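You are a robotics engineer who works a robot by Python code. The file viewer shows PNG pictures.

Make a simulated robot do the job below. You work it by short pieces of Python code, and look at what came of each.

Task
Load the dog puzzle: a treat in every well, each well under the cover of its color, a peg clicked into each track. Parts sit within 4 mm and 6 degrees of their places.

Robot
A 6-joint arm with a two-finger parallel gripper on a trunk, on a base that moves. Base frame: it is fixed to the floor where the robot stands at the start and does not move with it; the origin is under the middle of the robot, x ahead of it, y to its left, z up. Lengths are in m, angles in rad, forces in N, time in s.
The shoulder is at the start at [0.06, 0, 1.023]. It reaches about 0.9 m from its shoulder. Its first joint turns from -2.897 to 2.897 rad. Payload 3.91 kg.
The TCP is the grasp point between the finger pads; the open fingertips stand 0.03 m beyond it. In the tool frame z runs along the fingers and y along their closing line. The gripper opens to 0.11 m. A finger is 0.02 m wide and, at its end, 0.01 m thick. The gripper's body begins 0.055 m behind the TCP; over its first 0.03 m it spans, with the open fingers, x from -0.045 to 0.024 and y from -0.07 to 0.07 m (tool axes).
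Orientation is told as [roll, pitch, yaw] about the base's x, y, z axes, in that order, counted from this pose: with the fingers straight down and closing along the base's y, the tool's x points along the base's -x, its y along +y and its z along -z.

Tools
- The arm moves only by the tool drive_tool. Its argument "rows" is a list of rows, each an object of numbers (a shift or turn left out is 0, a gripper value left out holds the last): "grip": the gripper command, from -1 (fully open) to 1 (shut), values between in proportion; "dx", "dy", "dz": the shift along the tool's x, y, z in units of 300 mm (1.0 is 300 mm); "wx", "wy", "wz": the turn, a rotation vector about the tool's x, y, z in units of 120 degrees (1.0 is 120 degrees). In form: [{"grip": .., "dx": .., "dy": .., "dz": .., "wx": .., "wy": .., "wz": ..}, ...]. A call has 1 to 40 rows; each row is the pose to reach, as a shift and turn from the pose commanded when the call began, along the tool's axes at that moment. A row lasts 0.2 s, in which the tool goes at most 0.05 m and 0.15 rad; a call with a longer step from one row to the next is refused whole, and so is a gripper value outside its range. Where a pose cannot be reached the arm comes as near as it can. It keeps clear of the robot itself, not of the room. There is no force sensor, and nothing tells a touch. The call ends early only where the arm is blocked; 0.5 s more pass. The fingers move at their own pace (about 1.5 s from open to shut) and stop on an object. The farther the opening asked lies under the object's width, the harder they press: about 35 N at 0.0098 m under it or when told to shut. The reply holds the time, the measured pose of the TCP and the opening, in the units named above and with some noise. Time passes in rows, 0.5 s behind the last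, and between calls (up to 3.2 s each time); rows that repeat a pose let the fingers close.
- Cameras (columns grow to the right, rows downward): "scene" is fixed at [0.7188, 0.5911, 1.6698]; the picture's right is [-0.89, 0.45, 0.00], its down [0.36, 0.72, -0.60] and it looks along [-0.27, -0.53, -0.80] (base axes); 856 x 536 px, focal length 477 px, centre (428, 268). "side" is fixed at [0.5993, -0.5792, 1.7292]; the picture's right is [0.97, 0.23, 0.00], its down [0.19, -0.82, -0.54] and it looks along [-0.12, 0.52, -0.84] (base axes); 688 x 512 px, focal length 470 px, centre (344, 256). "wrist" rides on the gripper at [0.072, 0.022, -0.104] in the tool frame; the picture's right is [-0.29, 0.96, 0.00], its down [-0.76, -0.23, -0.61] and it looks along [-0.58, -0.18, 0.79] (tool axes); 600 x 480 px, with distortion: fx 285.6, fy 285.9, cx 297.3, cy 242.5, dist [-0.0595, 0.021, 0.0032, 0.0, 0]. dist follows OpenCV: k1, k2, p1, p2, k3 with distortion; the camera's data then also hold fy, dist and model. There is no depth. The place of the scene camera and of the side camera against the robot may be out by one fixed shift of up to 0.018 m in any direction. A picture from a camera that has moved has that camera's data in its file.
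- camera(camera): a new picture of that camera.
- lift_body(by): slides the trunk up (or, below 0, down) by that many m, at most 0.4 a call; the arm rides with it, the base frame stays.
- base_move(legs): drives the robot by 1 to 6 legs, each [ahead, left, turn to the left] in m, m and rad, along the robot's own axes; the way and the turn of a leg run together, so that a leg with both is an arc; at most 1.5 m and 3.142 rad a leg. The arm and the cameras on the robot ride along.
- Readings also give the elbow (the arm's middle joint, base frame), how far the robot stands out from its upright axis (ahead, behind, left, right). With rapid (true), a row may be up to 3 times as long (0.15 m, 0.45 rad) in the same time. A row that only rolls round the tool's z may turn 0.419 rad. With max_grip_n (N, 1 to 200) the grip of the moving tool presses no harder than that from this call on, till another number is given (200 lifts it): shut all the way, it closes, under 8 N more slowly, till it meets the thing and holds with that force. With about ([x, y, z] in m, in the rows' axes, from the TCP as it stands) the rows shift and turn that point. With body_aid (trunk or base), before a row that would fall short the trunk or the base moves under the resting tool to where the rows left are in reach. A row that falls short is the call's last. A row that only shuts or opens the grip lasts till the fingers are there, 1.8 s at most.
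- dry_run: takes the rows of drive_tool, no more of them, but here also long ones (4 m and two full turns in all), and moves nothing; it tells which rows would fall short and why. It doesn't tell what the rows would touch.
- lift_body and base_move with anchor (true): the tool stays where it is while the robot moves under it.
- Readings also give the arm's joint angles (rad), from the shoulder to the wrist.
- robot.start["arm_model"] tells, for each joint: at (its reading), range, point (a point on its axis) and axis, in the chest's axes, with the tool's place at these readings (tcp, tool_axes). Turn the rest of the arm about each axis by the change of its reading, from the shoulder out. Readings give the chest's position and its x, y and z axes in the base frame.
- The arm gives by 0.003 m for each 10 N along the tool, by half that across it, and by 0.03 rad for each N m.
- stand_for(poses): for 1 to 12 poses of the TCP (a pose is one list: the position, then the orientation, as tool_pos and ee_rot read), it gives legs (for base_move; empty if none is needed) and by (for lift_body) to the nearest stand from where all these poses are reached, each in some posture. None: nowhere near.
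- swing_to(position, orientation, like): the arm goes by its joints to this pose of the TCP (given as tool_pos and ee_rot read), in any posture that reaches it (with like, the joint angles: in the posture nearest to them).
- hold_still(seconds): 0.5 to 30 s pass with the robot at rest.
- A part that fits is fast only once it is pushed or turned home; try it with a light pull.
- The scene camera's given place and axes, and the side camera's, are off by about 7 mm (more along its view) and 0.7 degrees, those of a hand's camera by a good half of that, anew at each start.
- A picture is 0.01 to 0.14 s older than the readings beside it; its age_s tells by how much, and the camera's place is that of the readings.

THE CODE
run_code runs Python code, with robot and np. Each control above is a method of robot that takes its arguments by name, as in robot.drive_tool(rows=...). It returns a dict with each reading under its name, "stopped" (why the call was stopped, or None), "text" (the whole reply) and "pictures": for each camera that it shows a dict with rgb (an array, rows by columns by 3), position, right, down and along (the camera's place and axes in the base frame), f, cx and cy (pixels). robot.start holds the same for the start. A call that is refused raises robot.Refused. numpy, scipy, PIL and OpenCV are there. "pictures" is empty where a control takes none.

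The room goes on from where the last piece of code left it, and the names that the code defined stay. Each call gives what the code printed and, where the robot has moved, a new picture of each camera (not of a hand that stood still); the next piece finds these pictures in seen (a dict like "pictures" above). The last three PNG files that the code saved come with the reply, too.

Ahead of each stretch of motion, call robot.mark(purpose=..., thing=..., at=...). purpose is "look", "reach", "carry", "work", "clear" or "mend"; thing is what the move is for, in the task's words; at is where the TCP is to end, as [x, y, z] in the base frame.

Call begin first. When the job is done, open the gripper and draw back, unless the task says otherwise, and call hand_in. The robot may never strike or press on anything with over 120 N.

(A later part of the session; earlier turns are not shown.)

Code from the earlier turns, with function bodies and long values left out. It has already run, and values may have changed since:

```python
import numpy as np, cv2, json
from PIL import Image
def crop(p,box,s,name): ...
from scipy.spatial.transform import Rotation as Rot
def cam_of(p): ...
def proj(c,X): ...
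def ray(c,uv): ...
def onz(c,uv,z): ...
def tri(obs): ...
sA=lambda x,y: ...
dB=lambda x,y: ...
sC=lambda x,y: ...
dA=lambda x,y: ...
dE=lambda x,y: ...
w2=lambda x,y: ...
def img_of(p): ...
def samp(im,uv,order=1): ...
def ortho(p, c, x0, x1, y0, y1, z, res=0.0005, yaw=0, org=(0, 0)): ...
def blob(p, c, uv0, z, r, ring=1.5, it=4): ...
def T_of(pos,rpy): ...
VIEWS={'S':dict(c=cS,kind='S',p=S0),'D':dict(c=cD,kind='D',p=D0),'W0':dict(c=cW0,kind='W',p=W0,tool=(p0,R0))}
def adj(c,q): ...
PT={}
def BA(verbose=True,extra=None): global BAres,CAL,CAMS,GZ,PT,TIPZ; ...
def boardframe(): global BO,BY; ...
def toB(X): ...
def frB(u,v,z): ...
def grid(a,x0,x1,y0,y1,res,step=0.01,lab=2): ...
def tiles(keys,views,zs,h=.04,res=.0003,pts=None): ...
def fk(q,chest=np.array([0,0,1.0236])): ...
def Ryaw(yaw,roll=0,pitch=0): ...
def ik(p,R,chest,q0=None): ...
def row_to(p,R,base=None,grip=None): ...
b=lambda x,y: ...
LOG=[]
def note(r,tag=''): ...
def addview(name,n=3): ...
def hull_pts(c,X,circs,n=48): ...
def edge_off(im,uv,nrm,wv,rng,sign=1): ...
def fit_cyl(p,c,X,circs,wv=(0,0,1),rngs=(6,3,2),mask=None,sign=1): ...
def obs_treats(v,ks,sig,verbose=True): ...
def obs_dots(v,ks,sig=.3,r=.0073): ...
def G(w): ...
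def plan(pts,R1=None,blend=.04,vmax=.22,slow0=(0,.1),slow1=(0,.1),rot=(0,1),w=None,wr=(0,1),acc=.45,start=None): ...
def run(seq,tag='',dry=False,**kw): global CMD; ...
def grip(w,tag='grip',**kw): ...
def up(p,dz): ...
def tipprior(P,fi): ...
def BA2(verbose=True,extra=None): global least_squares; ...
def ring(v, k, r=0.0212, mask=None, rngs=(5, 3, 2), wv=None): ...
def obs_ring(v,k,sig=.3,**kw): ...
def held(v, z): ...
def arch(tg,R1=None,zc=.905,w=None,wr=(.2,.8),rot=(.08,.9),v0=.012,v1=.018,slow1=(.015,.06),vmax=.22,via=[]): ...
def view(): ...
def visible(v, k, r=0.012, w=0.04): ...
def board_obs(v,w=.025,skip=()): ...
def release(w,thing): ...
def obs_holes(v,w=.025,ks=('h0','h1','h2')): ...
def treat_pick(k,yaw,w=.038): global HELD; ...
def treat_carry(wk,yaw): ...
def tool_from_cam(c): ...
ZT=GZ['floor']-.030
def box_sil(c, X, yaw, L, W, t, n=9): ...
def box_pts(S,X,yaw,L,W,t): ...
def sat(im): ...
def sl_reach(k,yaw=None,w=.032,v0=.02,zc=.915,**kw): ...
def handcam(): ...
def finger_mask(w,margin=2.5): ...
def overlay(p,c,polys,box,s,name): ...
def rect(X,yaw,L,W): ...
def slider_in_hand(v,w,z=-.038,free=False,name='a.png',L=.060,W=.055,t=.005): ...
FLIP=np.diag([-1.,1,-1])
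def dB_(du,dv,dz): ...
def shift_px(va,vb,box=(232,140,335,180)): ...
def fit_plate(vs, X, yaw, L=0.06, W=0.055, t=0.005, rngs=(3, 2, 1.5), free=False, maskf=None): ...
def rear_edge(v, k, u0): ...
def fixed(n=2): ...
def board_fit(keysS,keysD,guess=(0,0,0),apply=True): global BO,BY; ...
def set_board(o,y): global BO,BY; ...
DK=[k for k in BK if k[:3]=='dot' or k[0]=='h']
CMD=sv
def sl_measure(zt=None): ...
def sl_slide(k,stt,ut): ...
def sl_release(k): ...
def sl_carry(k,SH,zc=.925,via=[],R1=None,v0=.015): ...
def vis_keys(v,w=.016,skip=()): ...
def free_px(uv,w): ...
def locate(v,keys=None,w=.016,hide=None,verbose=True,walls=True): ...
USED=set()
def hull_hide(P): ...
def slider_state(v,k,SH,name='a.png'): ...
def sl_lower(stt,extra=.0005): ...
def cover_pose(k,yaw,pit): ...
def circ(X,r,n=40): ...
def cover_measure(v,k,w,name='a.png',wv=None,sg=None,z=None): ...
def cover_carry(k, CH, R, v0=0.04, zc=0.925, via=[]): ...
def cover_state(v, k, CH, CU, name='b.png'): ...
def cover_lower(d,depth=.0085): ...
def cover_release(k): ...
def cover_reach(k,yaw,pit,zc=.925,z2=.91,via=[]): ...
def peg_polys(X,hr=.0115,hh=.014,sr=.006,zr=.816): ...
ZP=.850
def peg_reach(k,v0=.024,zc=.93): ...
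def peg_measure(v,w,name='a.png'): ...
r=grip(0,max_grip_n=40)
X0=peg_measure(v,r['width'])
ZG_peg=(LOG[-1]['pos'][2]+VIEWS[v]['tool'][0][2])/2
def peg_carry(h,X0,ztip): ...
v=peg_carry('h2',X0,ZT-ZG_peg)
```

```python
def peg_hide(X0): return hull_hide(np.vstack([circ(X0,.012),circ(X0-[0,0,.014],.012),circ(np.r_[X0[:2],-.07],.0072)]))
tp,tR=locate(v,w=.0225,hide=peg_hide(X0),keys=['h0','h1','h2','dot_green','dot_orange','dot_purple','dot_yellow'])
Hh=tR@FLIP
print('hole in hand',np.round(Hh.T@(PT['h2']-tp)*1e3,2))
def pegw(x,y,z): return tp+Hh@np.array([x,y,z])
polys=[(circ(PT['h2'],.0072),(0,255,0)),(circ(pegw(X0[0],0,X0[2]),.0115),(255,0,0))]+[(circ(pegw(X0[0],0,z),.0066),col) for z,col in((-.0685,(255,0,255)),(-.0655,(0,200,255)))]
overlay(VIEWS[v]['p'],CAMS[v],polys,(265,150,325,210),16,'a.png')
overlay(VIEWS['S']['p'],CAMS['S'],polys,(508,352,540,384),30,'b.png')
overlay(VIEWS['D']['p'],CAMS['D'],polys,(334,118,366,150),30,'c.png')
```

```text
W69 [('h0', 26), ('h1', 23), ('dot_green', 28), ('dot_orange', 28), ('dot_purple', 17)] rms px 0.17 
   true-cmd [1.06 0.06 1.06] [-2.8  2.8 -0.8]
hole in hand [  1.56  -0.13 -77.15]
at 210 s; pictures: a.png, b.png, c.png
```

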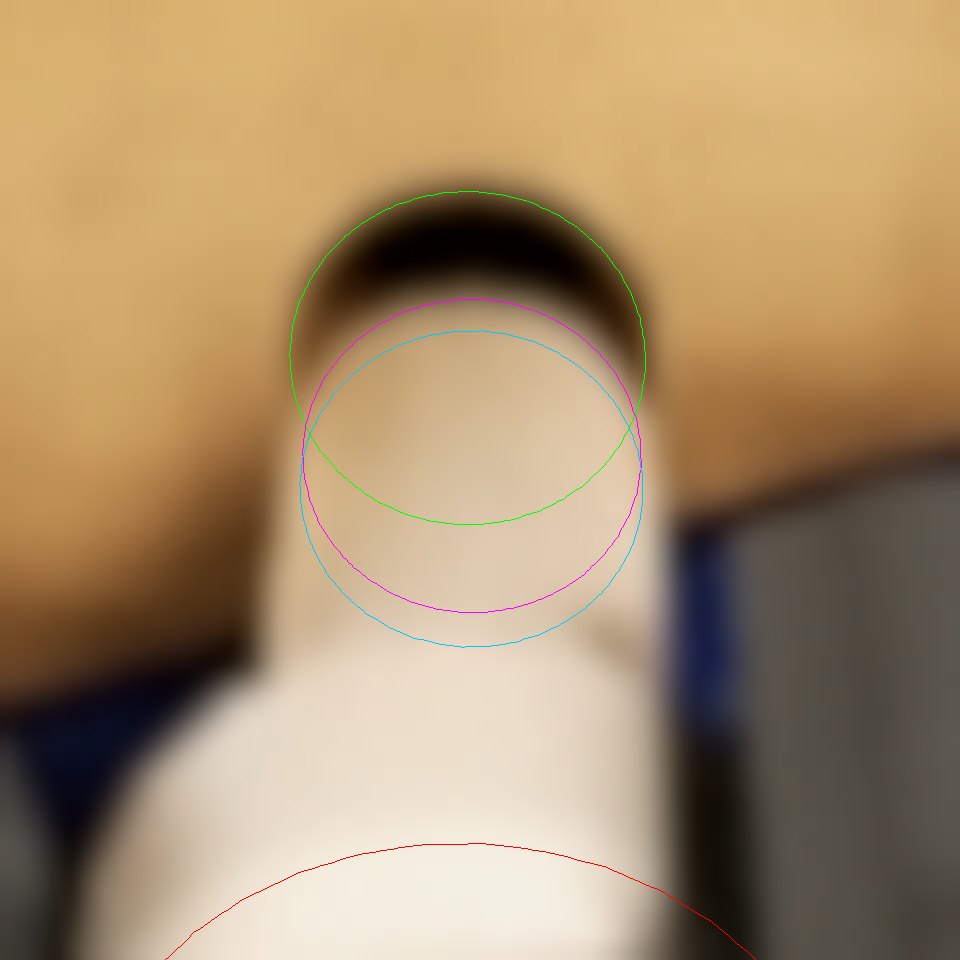

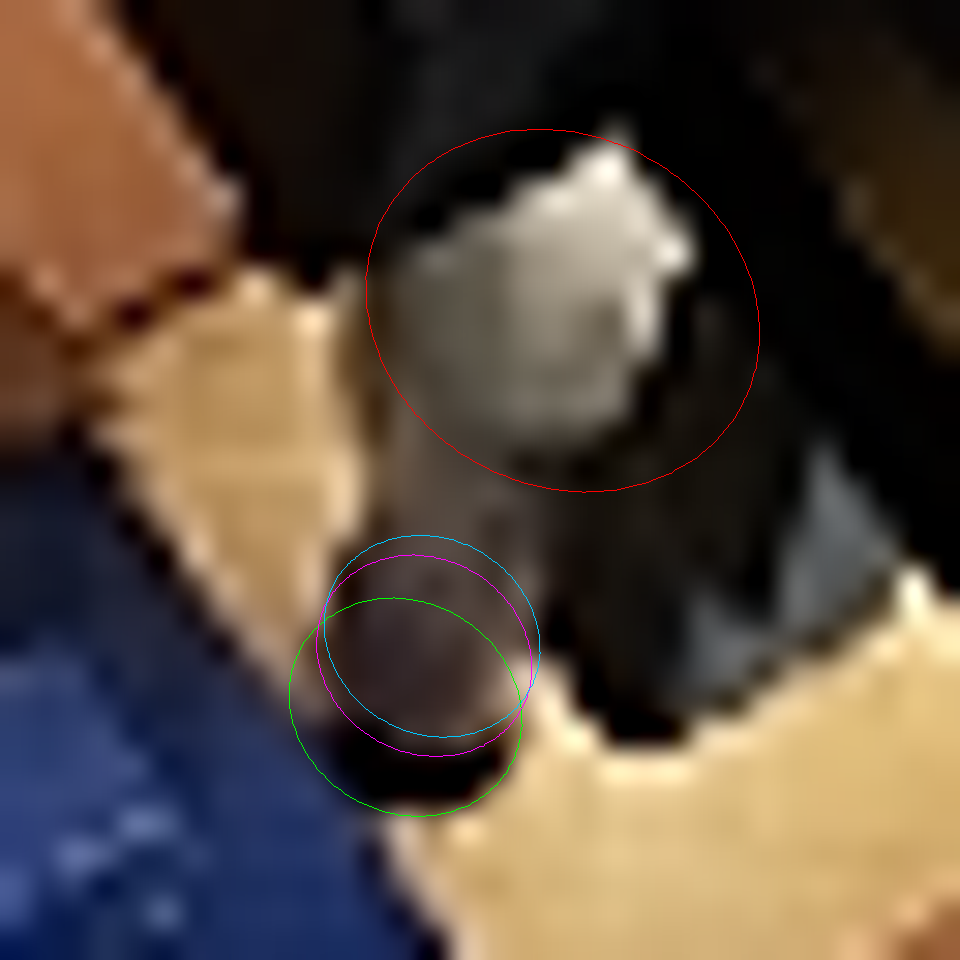

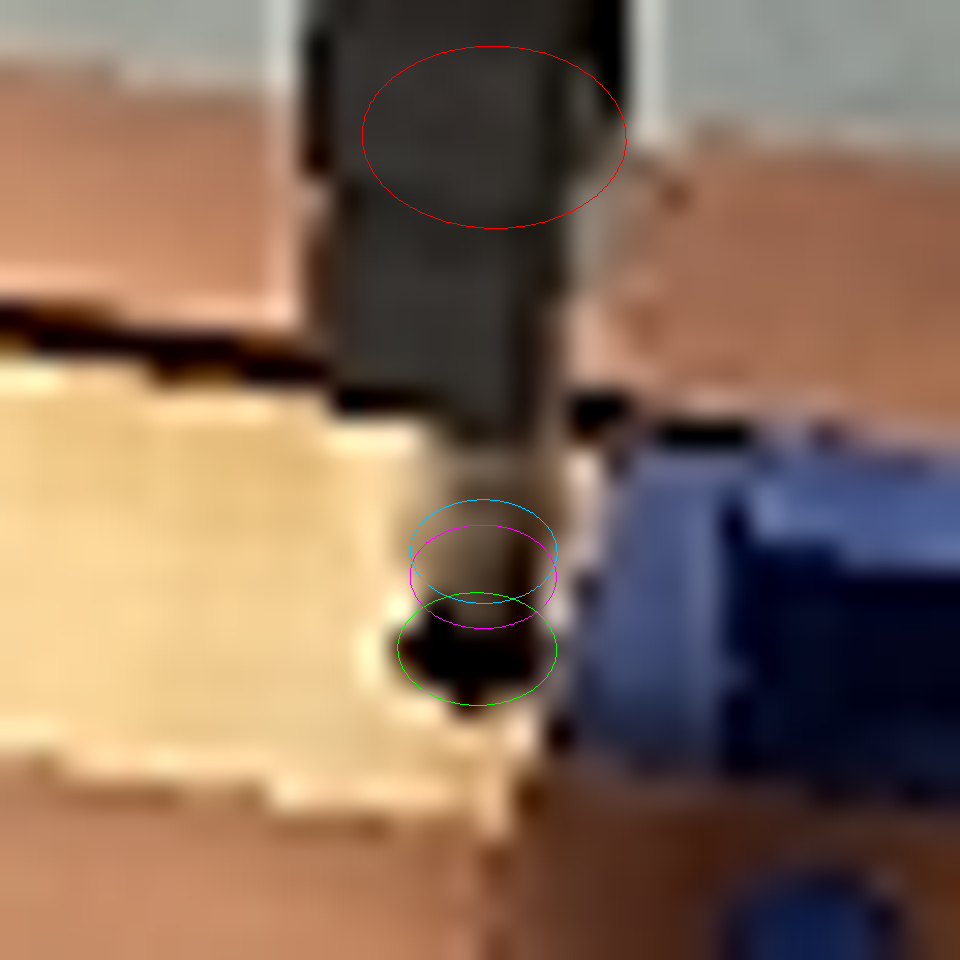

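```python
ZTIP=-.0685
def peg_state(v,h,X0,ztip,name='a.png'):
    tp,tR=locate(v,w=.0225,hide=peg_hide(X0),keys=[k for k in DK if k not in USED and k!=h]); Hh=tR@FLIP
    tip=tp+Hh@np.array([X0[0],0,ztip]); d=tip-PT[h]; print('tip off hole mm',np.round(d*1e3,2))
    polys=[(circ(PT[h],.0072),(0,255,0)),(circ(tp+Hh@[X0[0],0,X0[2]],.0115),(255,0,0)),(circ(tp+Hh@[X0[0],0,X0[2]-.0135],.0115),(0,160,255))]+([(circ(tip,.0066),(255,0,255))] if d[2]>0 else [])
    overlay(VIEWS[v]['p'],CAMS[v],polys,(245,140,345,255),9,name); return d
X0[0]=.0017
def dz_rows(dxy,dzs): a=CMD[0].copy(); return [(a+np.r_[dxy,-z],CMD[1],None) for z in dzs]
robot.mark(purpose='work',thing='peg',at=list(map(float,up(CMD[0],-.028))))
run(dz_rows([0,0],[.002,.005,.008,.011,.0136]),'enter'); v=view(); d=peg_state(v,'h2',X0,ZTIP)
```

```text
enter(5) t 211.7 pos [0.3889, 0.3393, 0.8905] rot [-0.002, 0.0, 0.032] w 0.0225 err mm [ 0.4 -0.7 -0. ] mrad [-2.  -0.1  1.2] chest z 1.0227 
W70 tool from cam [0.3901 0.34   0.8908] -read [1.2 0.7 0.3] -cmd [ 1.6 -0.   0.3] rot-cmd [-2.5  0.7  1.3]
W70 [('dot_green', 23), ('dot_orange', 28), ('h0', 26), ('h1', 24)] rms px 0.14 
   true-cmd [ 0.6  -0.12  0.47] [-3.7  2.  -0.5]
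tip off hole mm [-0.26 -0.08 -5.54]
at 212 s; pictures: scene, wrist, side, a.png
```

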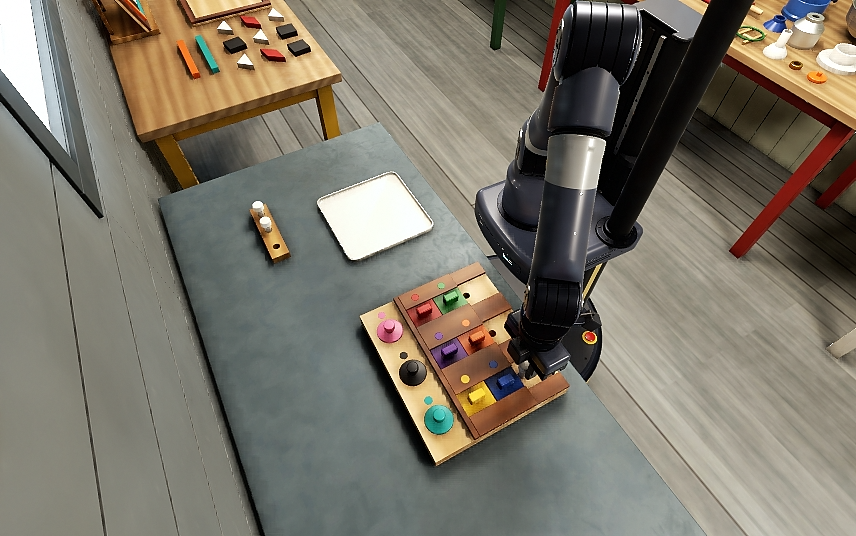

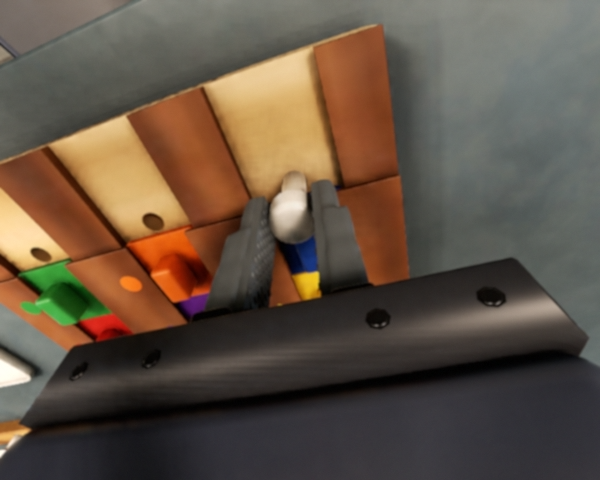

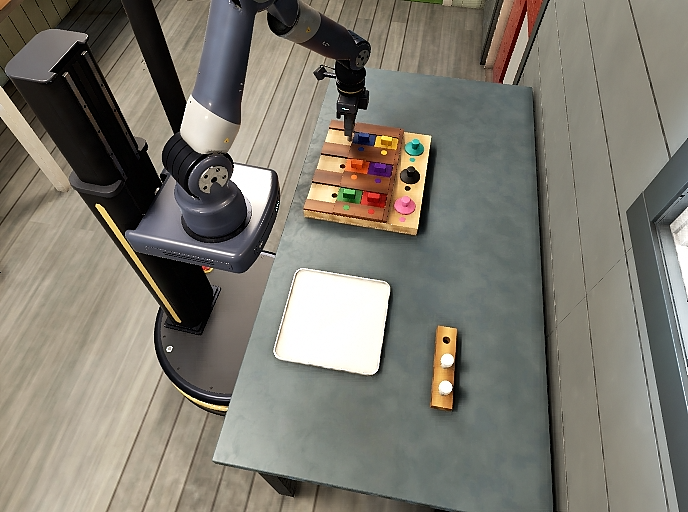

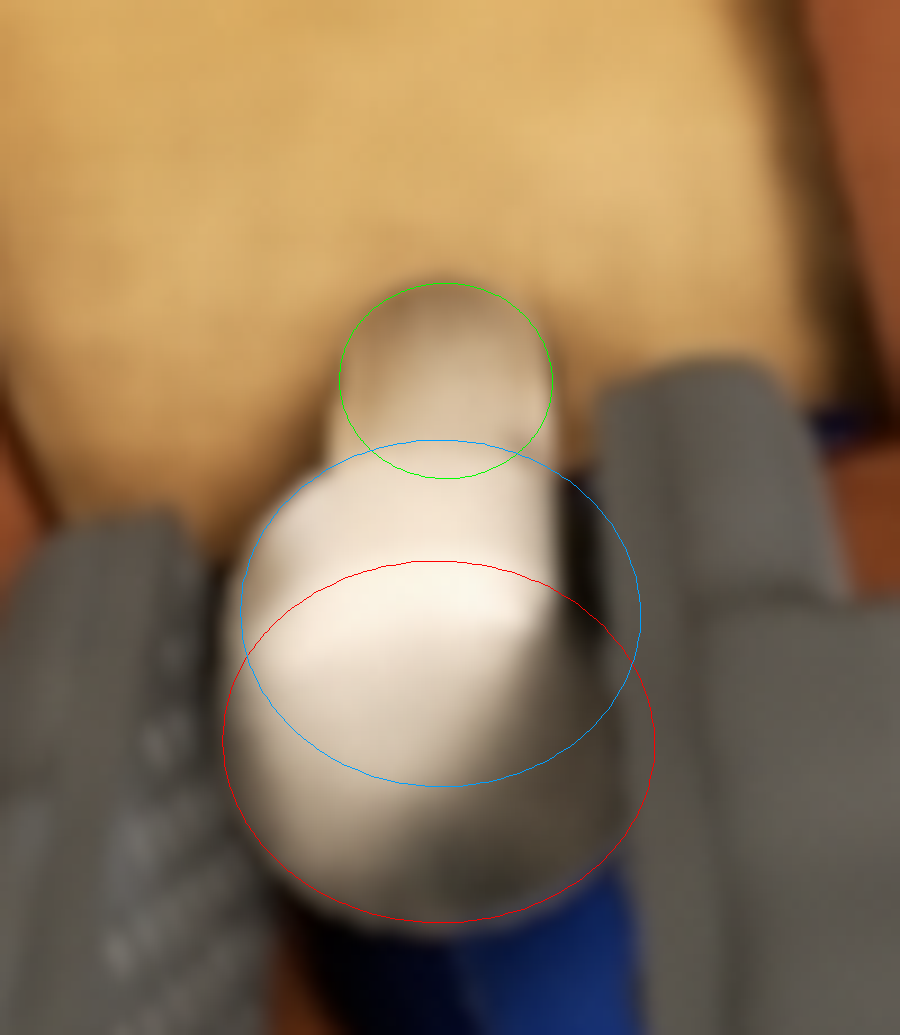

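```python
run(dz_rows([0,0],[.004,.009,.014,.0175,.0195]),'push'); v=view(); d=peg_state(v,'h2',X0,ZTIP)
```

```text
push(5) t 213.0 pos [0.3887, 0.3396, 0.8748] rot [-0.002, 0.002, 0.032] w 0.0225 err mm [ 0.2 -0.4  3.8] mrad [-2.1  1.9  1.2] chest z 1.0228 
W71 tool from cam [0.3903 0.3397 0.8739] -read [ 1.6  0.1 -0.9] -cmd [ 1.9 -0.3  2.9] rot-cmd [-1.1  2.4  1.6]
W71 [('dot_green', 16), ('dot_orange', 28), ('h0', 26), ('h1', 24)] rms px 0.17 
   true-cmd [ 1.05 -0.09  3.33] [-2.7  4.1  0.1]
tip off hole mm [  0.05   0.02 -22.18]
at 213 s; pictures: scene, wrist, side, a.png
```

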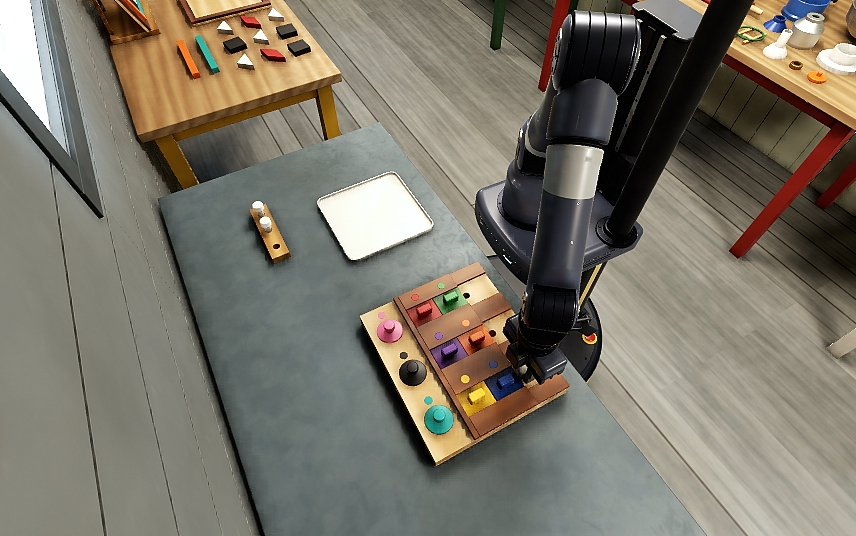

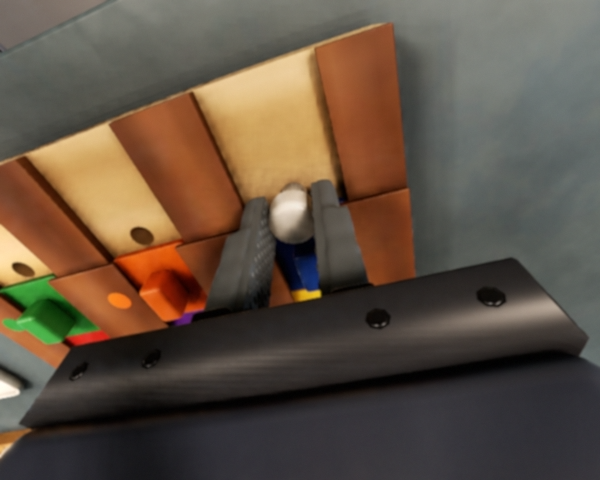

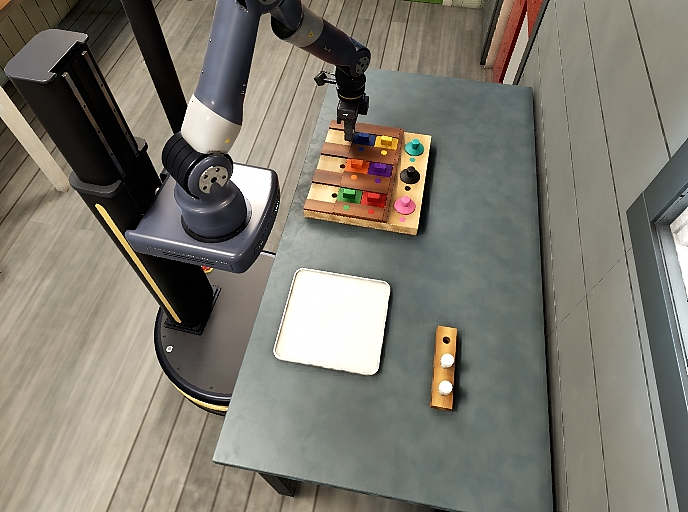

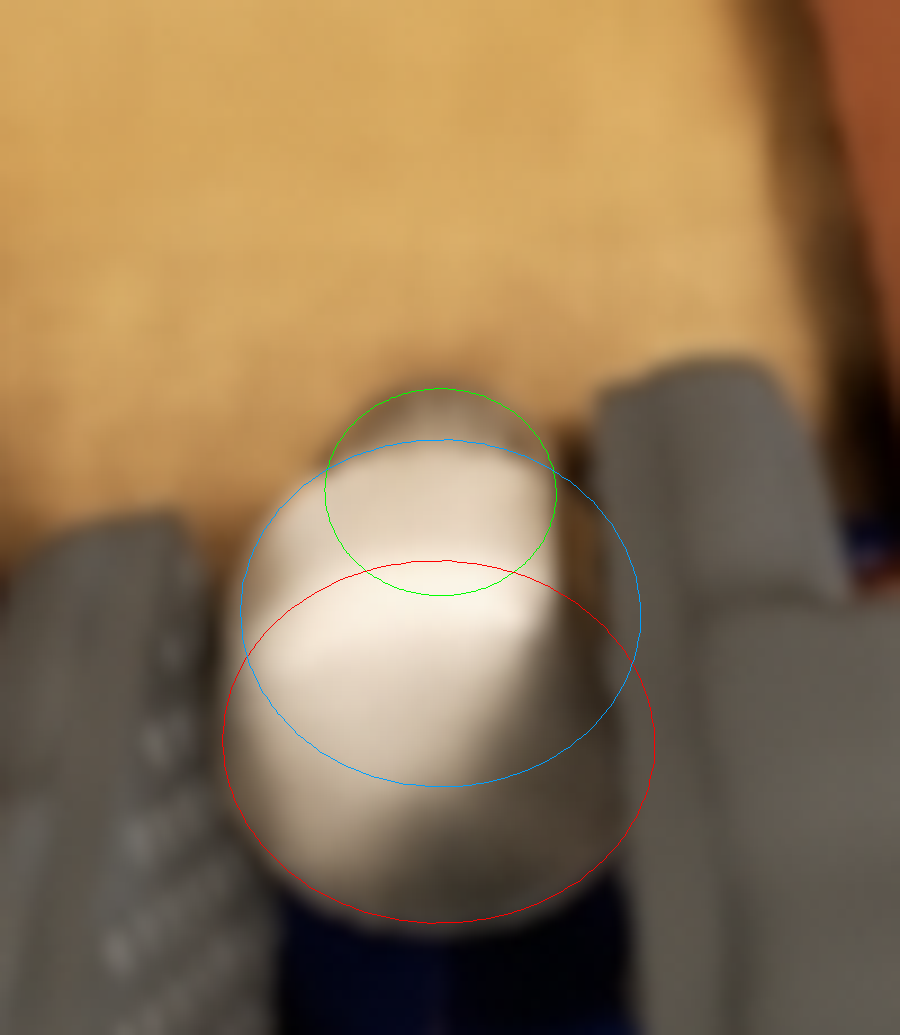

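```python
run(dz_rows([0,0],[.002,.004,.006]),'press'); v=view(); d=peg_state(v,'h2',X0,ZTIP)
```

```text
press(3) t 213.7 pos [0.3885, 0.3397, 0.8744] rot [-0.002, -0.001, 0.031] w 0.0225 err mm [ 0.  -0.3  9.4] mrad [-2.  -1.1  0.2] chest z 1.0236 
W72 tool from cam [0.3902 0.3383 0.8735] -read [ 1.7 -1.4 -0.9] -cmd [ 1.8 -1.7  8.5] rot-cmd [-2.2 -1.8 -0.2]
W72 [('dot_green', 17), ('dot_orange', 28), ('h0', 24), ('h1', 23)] rms px 0.15 
   true-cmd [ 0.98 -0.2   8.83] [-3.2 -0.  -1.2]
tip off hole mm [  0.27  -0.12 -22.68]
at 214 s; pictures: scene, wrist, side, a.png
```

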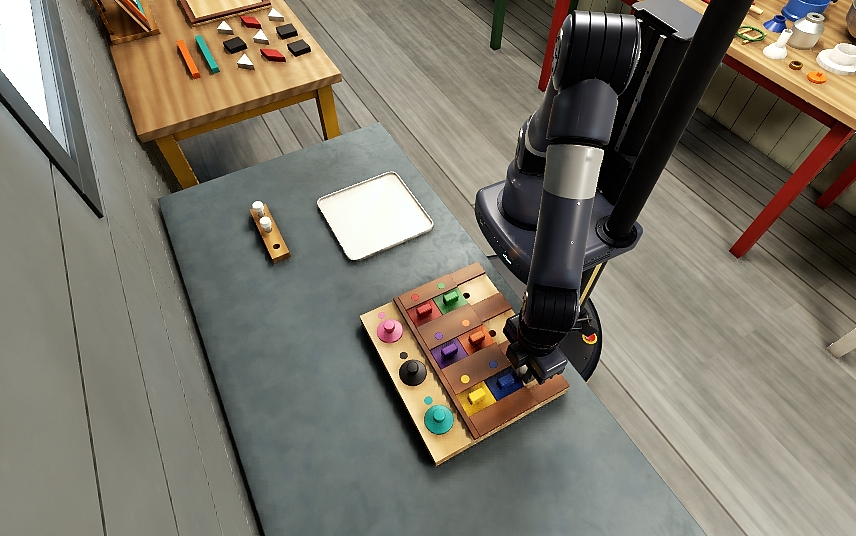

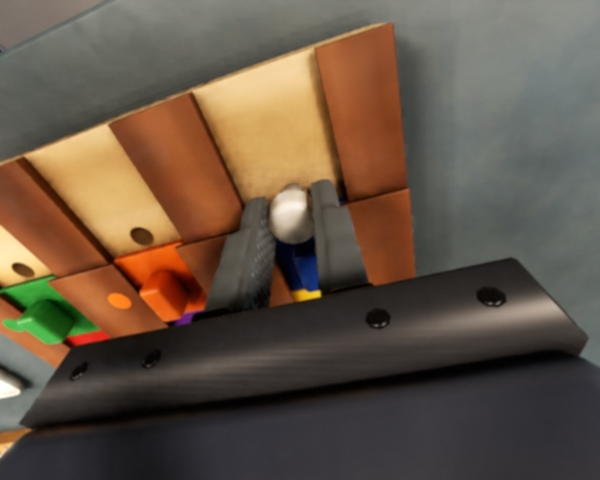

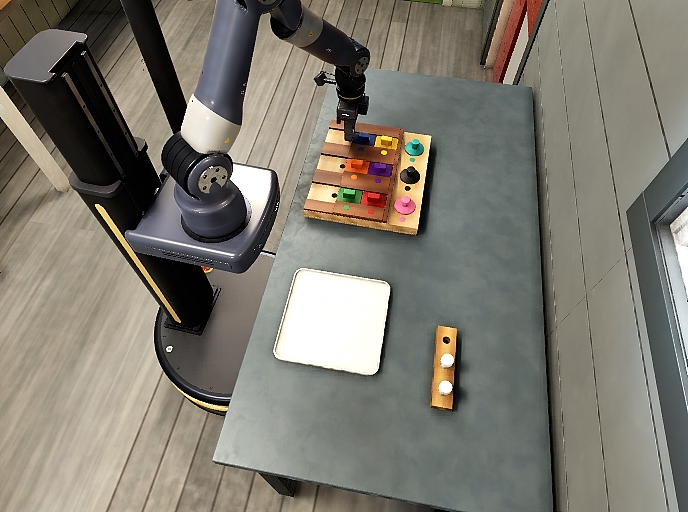

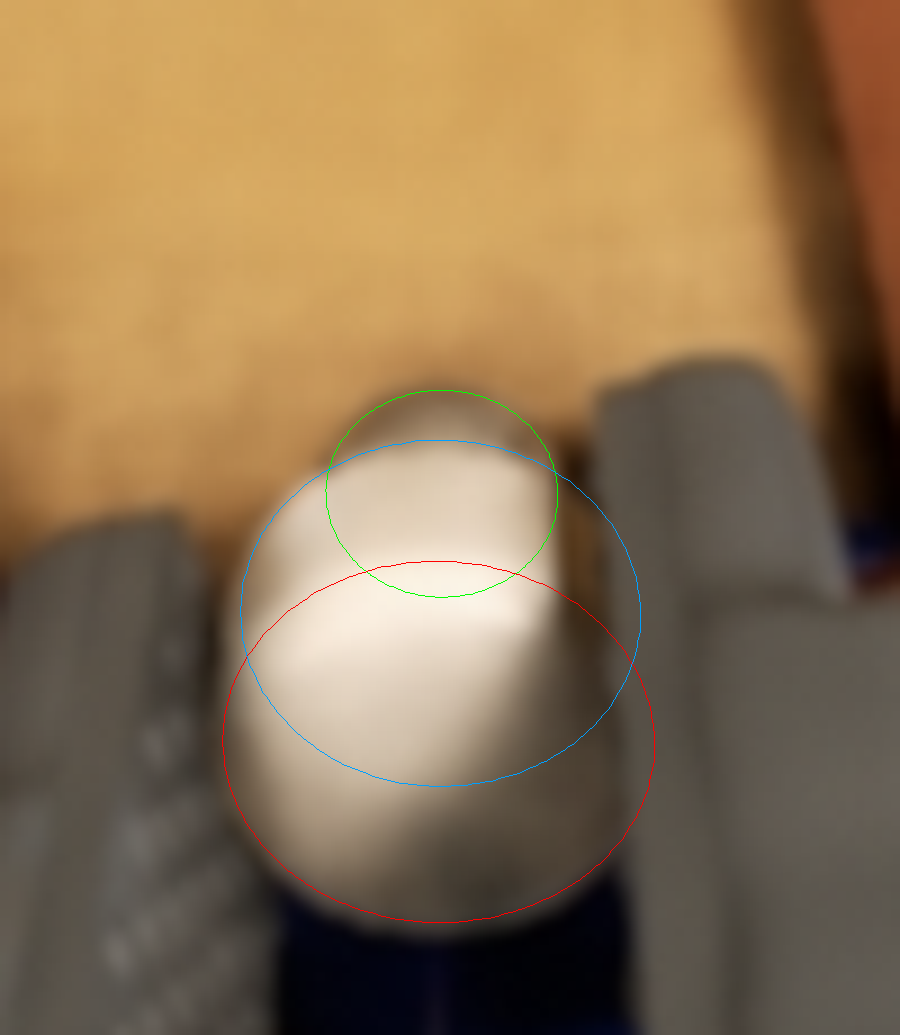

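```python
ims=[]
for vv,h in(('W54','h2'),('W44','h0')):
    c=CAMS[vv]; u=proj(c,PT[h]); box=(int(u[0])-22,int(u[1])-24,int(u[0])+22,int(u[1])+20)
    p=dict(rgb=np.clip(255*(img_of(VIEWS[vv]['p'])/255)**.6,0,255).astype(np.uint8))
    overlay(p,c,[(circ(PT[h],.0072),(0,255,0))]+[(circ(PT[h]-[0,0,z],.0072),col) for z,col in((.018,(255,0,0)),(.022,(0,255,255)),(.026,(255,0,255)))],box,16,'a.png'); ims.append(np.array(Image.open('a.png')))
Image.fromarray(np.hstack(ims)).save('a.png')
```

```text
at 214 s; pictures: a.png
```

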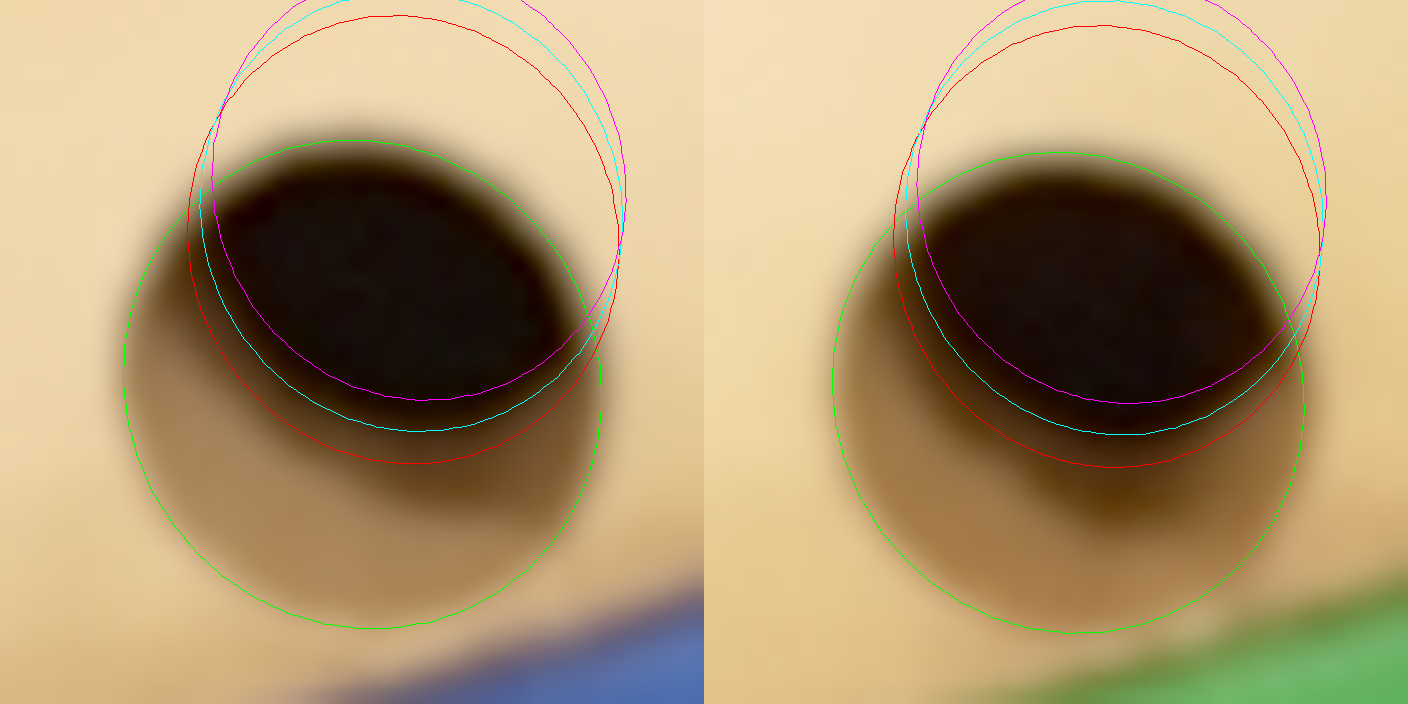

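```python
run(dz_rows([0,0],[-.005,-.009,-.011]),'pull'); v=view(); d=peg_state(v,'h2',X0,ZTIP)
```

```text
pull(3) t 214.5 pos [0.3886, 0.3398, 0.8748] rot [-0.004, 0.001, 0.031] w 0.0225 err mm [ 0.1 -0.2 -1.2] mrad [-4.   0.9  0.2] chest z 1.0231 
W73 tool from cam [0.3903 0.3383 0.8739] -read [ 1.7 -1.5 -0.9] -cmd [ 1.9 -1.7 -2.1] rot-cmd [-4.2  0.1  0.3]
W73 [('dot_green', 18), ('dot_orange', 28), ('h0', 25), ('h1', 25)] rms px 0.18 
   true-cmd [ 1.13 -0.04 -1.88] [-5.6  2.1 -1.1]
tip off hole mm [  0.27  -0.14 -22.39]
at 215 s; pictures: scene, wrist, side, a.png
```

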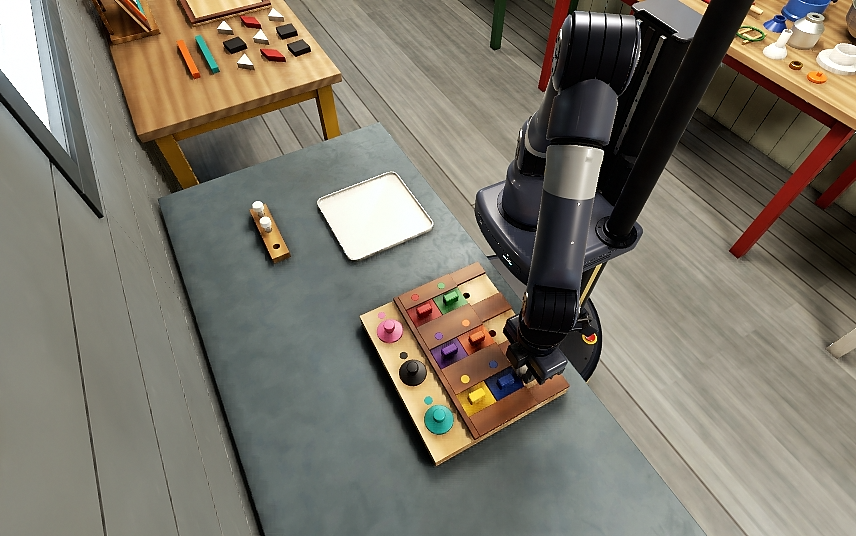

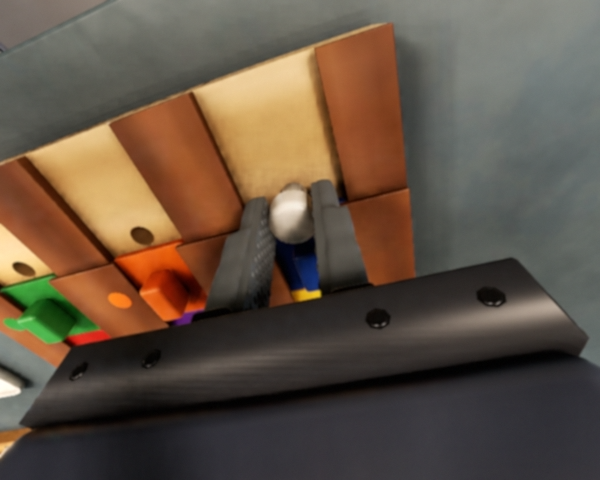

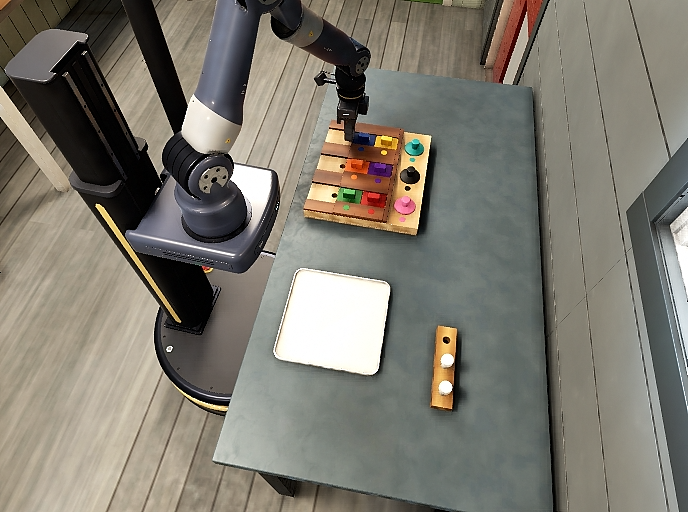

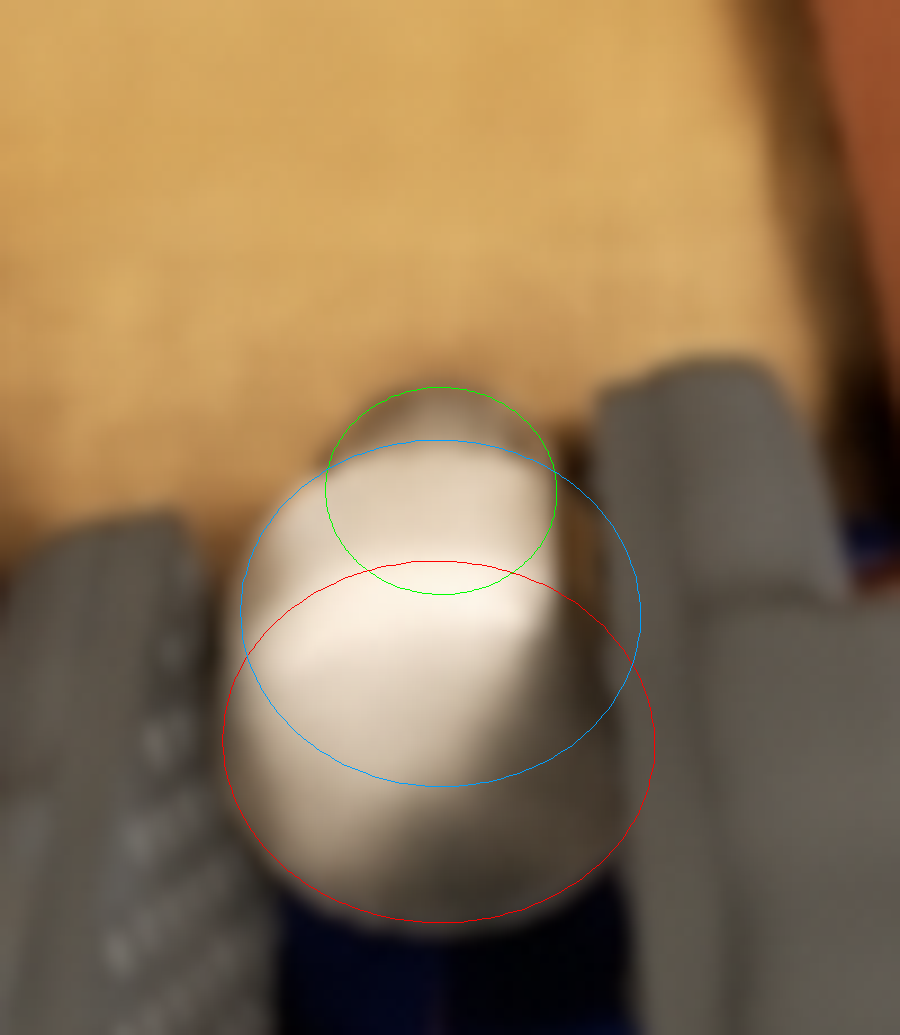

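```python
def peg_release():
    r=release(.032,'peg')
    if r['width']<.029: r=robot.hold_still(seconds=.5); note(r,'hold')
    assert r['width']>.029
peg_release(); USED.add('h2')
v=peg_reach('peg1',v0=.022,zc=.925); X0=peg_measure(v,.04,'c.png'); assert abs(X0[1])<.002 and abs(X0[0])<.004
fixed(2); q=board_fit([k for k in DK if k not in USED],['h0','h1'],apply=False)
r=grip(0); assert .019<r['width']<.025
v=view(); X0=peg_measure(v,r['width'],'c.png'); X0[0]-=.0002; ZTIP=ZT-(LOG[-1]['pos'][2]+VIEWS[v]['tool'][0][2])/2; print(ZTIP)
v=peg_carry('h1',X0,ZTIP); d=peg_state(v,'h1',X0,ZTIP)
```

```text
open(1) t 215.4 pos [0.3889, 0.3389, 0.8767] rot [-0.003, 0.003, 0.031] w 0.0324 err mm [ 0.4 -1.1  0.7] mrad [-3.1  2.9  0.2] chest z 1.0236 
to peg1(20) t 220.4 pos [0.715, -0.2281, 0.8673] rot [0.002, 0.004, 0.032] w 0.0408 err mm [-1.5 -0.4  0.8] mrad [1.9 4.1 1.2] chest z 1.0234 
W74 tool from cam [ 0.7162 -0.2284  0.8675] -read [ 1.2 -0.3  0.2] -cmd [-0.4 -0.7  1. ] rot-cmd [ 1.7  3.4 -0.2]
head in hand mm [  2.73  -0.73 -18.41] dr 0.14 rms 0.38 f 0.76
board moved mm [-0.02  0.04] mrad 0.3 n [11] rms 0.06
grip(1) t 221.2 pos [0.7152, -0.2277, 0.8674] rot [0.002, 0.006, 0.032] w 0.0224 err mm [-1.3  0.   0.9] mrad [1.8 6.1 1.2] chest z 1.0234 
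W75 tool from cam [ 0.7163 -0.228   0.8676] -read [ 1.1 -0.3  0.2] -cmd [-0.2 -0.2  1.1] rot-cmd [ 1.9  4.6 -0.2]
head in hand mm [  2.55  -0.26 -18.51] dr 0.07 rms 0.34 f 0.30
-0.06945540119446225
to h1(20) t 226.2 pos [0.3927, 0.2397, 0.906] rot [0.0, 0.002, 0.032] w 0.0224 err mm [ 1.7 -0.4  1.2] mrad [-0.1  2.   1.2] chest z 1.0229 
W76 tool from cam [0.3935 0.2395 0.9051] -read [ 0.8 -0.2 -0.9] -cmd [ 2.5 -0.6  0.3] rot-cmd [-0.1  0.9  0.3]
W76 [('dot_blue', 28), ('dot_green', 28), ('dot_purple', 13), ('dot_red', 18), ('dot_yellow', 21), ('h0', 26)] rms px 0.12 
   true-cmd [ 1.69 -0.15  0.99] [-0.2  2.3  0. ]
tip off hole mm [1.03 0.14 8.48]
at 226 s; pictures: scene, wrist, side, c.png, a.png
```

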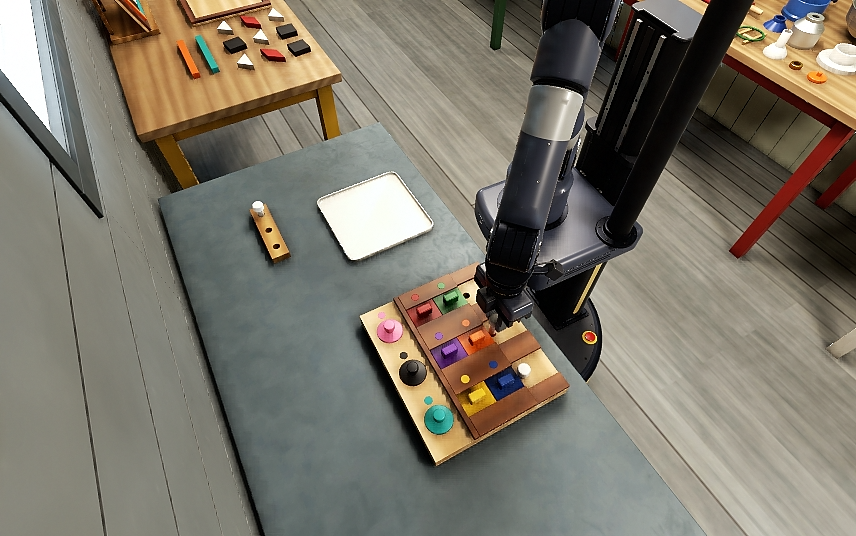

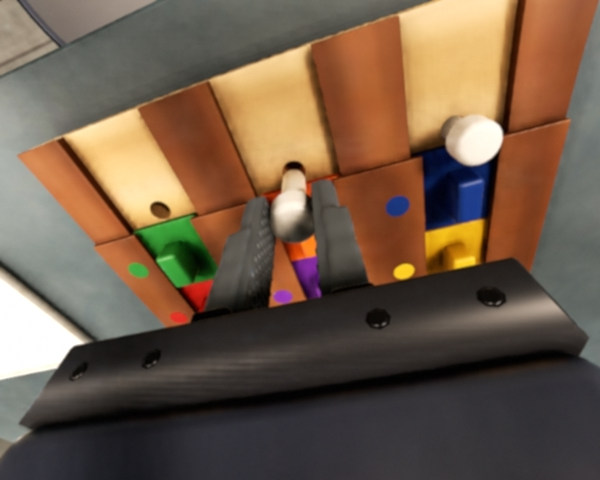

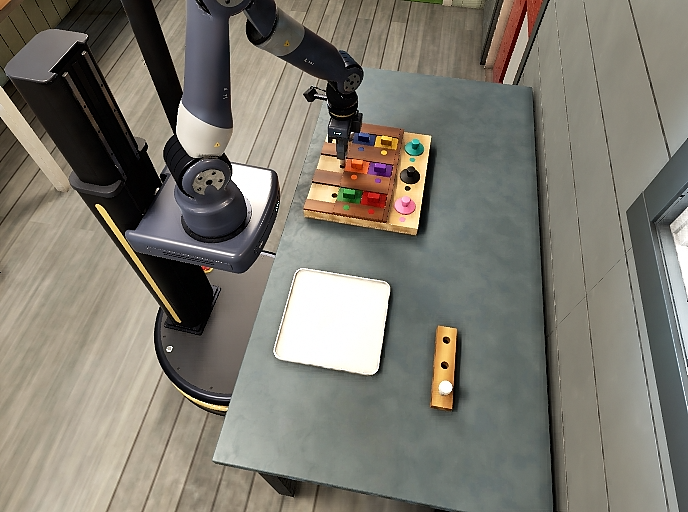

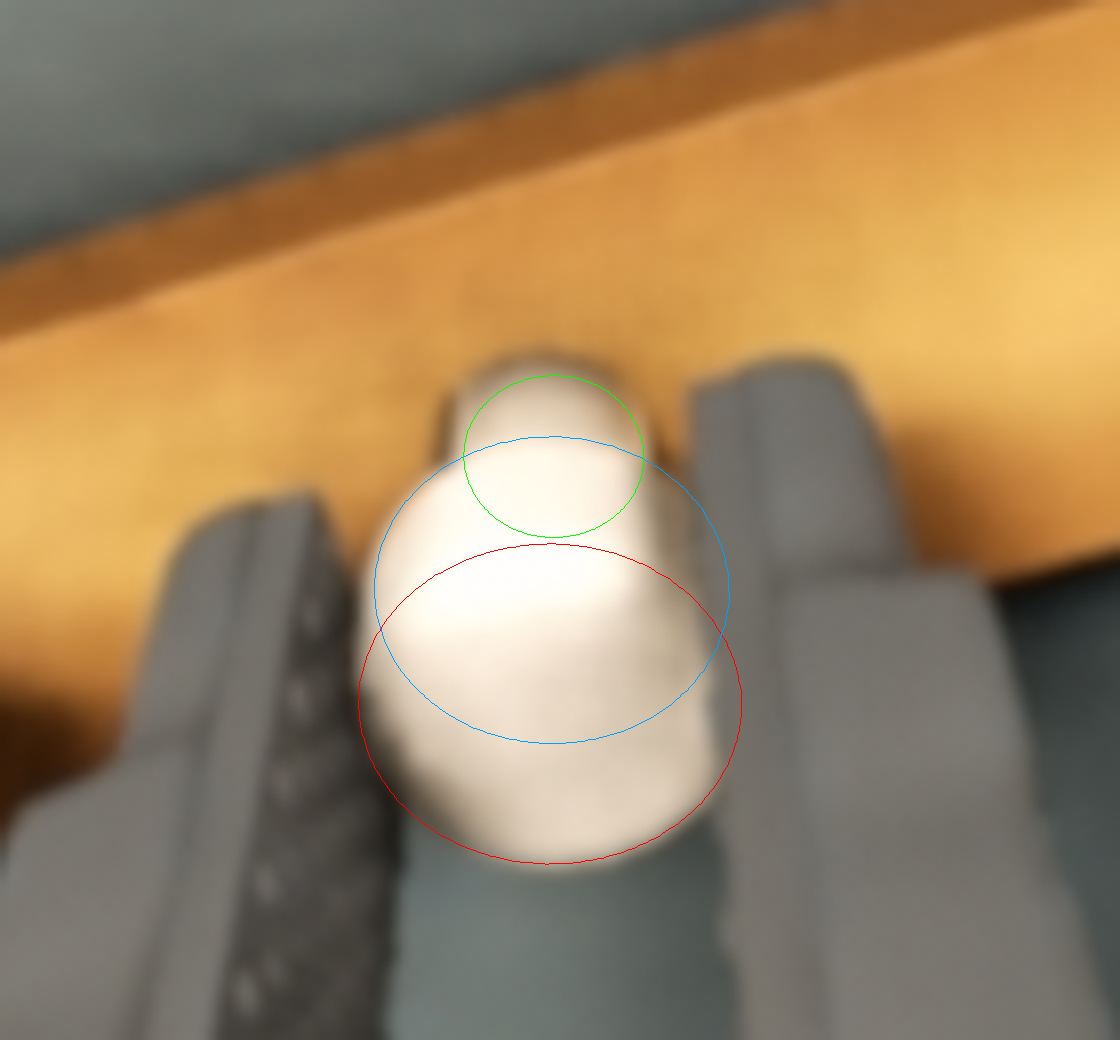

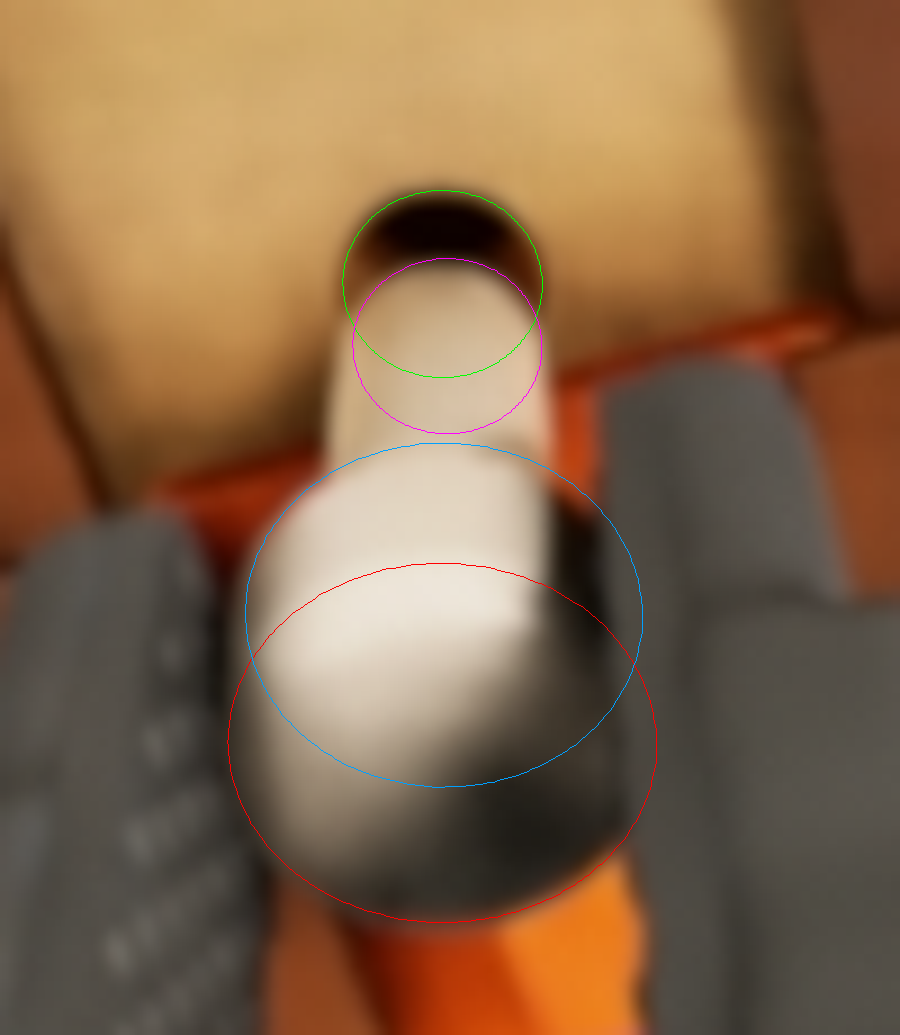

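```python
def peg_insert(h,d,corr):
    robot.mark(purpose='work',thing='peg',at=list(map(float,up(CMD[0],-d[2]-.0225))))
    t=d[2]+.005
    run(dz_rows(corr,[t*f for f in(.12,.35,.58,.8,1)]),'enter'); v=view(); d=peg_state(v,h,X0,ZTIP,'b.png')
    assert d[2]<-.004, 'not entered'
    t=.0225+d[2]
    run(dz_rows([0,0],[.004,.009,.014,t+.001,t+.005,t+.0085]),'press'); v=view(); d=peg_state(v,h,X0,ZTIP,'c.png')
    tp,_=tool_from_cam(CAMS[v]); give=tp[2]-CMD[0][2]; print('give',give); assert d[2]<-.021
    t=give+.0022
    run(dz_rows([0,0],[-t*.45,-t*.82,-t]),'pull'); v=view(); d=peg_state(v,h,X0,ZTIP); return d
d=peg_insert('h1',d,[-.0005,-.0001])
```

```text
enter(5) t 227.5 pos [0.3911, 0.2397, 0.8922] rot [0.0, 0.002, 0.032] w 0.0224 err mm [ 0.6 -0.3  0.9] mrad [-0.1  2.   1.2] chest z 1.0229 
W77 tool from cam [0.3909 0.2408 0.8911] -read [-0.2  1.1 -1.1] -cmd [ 0.3  0.8 -0.3] rot-cmd [-0.9  0.4 -0.4]
W77 [('dot_blue', 28), ('dot_green', 28), ('h0', 23)] rms px 0.08 
   true-cmd [ 0.39 -0.03  1.68] [-0.8  0.5 -0.7]
tip off hole mm [-0.65  0.12 -4.3 ]
press(6) t 228.9 pos [0.3926, 0.24, 0.875] rot [0.005, -0.005, 0.033] w 0.0224 err mm [ 2.1  0.  10.4] mrad [ 5.2 -4.8  2.2] chest z 1.0236 
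W78 tool from cam [0.3913 0.2388 0.8744] -read [-1.3 -1.2 -0.6] -cmd [ 0.8 -1.2  9.7] rot-cmd [ 2.8 -4.4 -0.5]
W78 [('dot_blue', 28), ('dot_green', 28), ('h0', 26)] rms px 0.11 
   true-cmd [ 0.45 -0.25 10.61] [ 3.3 -4.1 -0.1]
tip off hole mm [ -0.27   0.18 -22.07]
give 0.01060526910190529
pull(3) t 229.7 pos [0.3929, 0.2402, 0.8755] rot [-0.001, 0.001, 0.031] w 0.0224 err mm [ 2.4  0.2 -2. ] mrad [-1.   1.   0.2] chest z 1.0231 
W79 tool from cam [0.3913 0.2388 0.8752] -read [-1.6 -1.4 -0.3] -cmd [ 0.7 -1.2 -2.3] rot-cmd [-0.6 -0.5 -0.3]
W79 [('dot_blue', 28), ('dot_green', 28), ('h0', 25)] rms px 0.10 
   true-cmd [ 0.63 -0.11 -1.81] [-0.2 -0.3 -0.2]
tip off hole mm [ -0.35   0.08 -21.69]
at 230 s; pictures: scene, wrist, side, b.png, c.png, a.png
```

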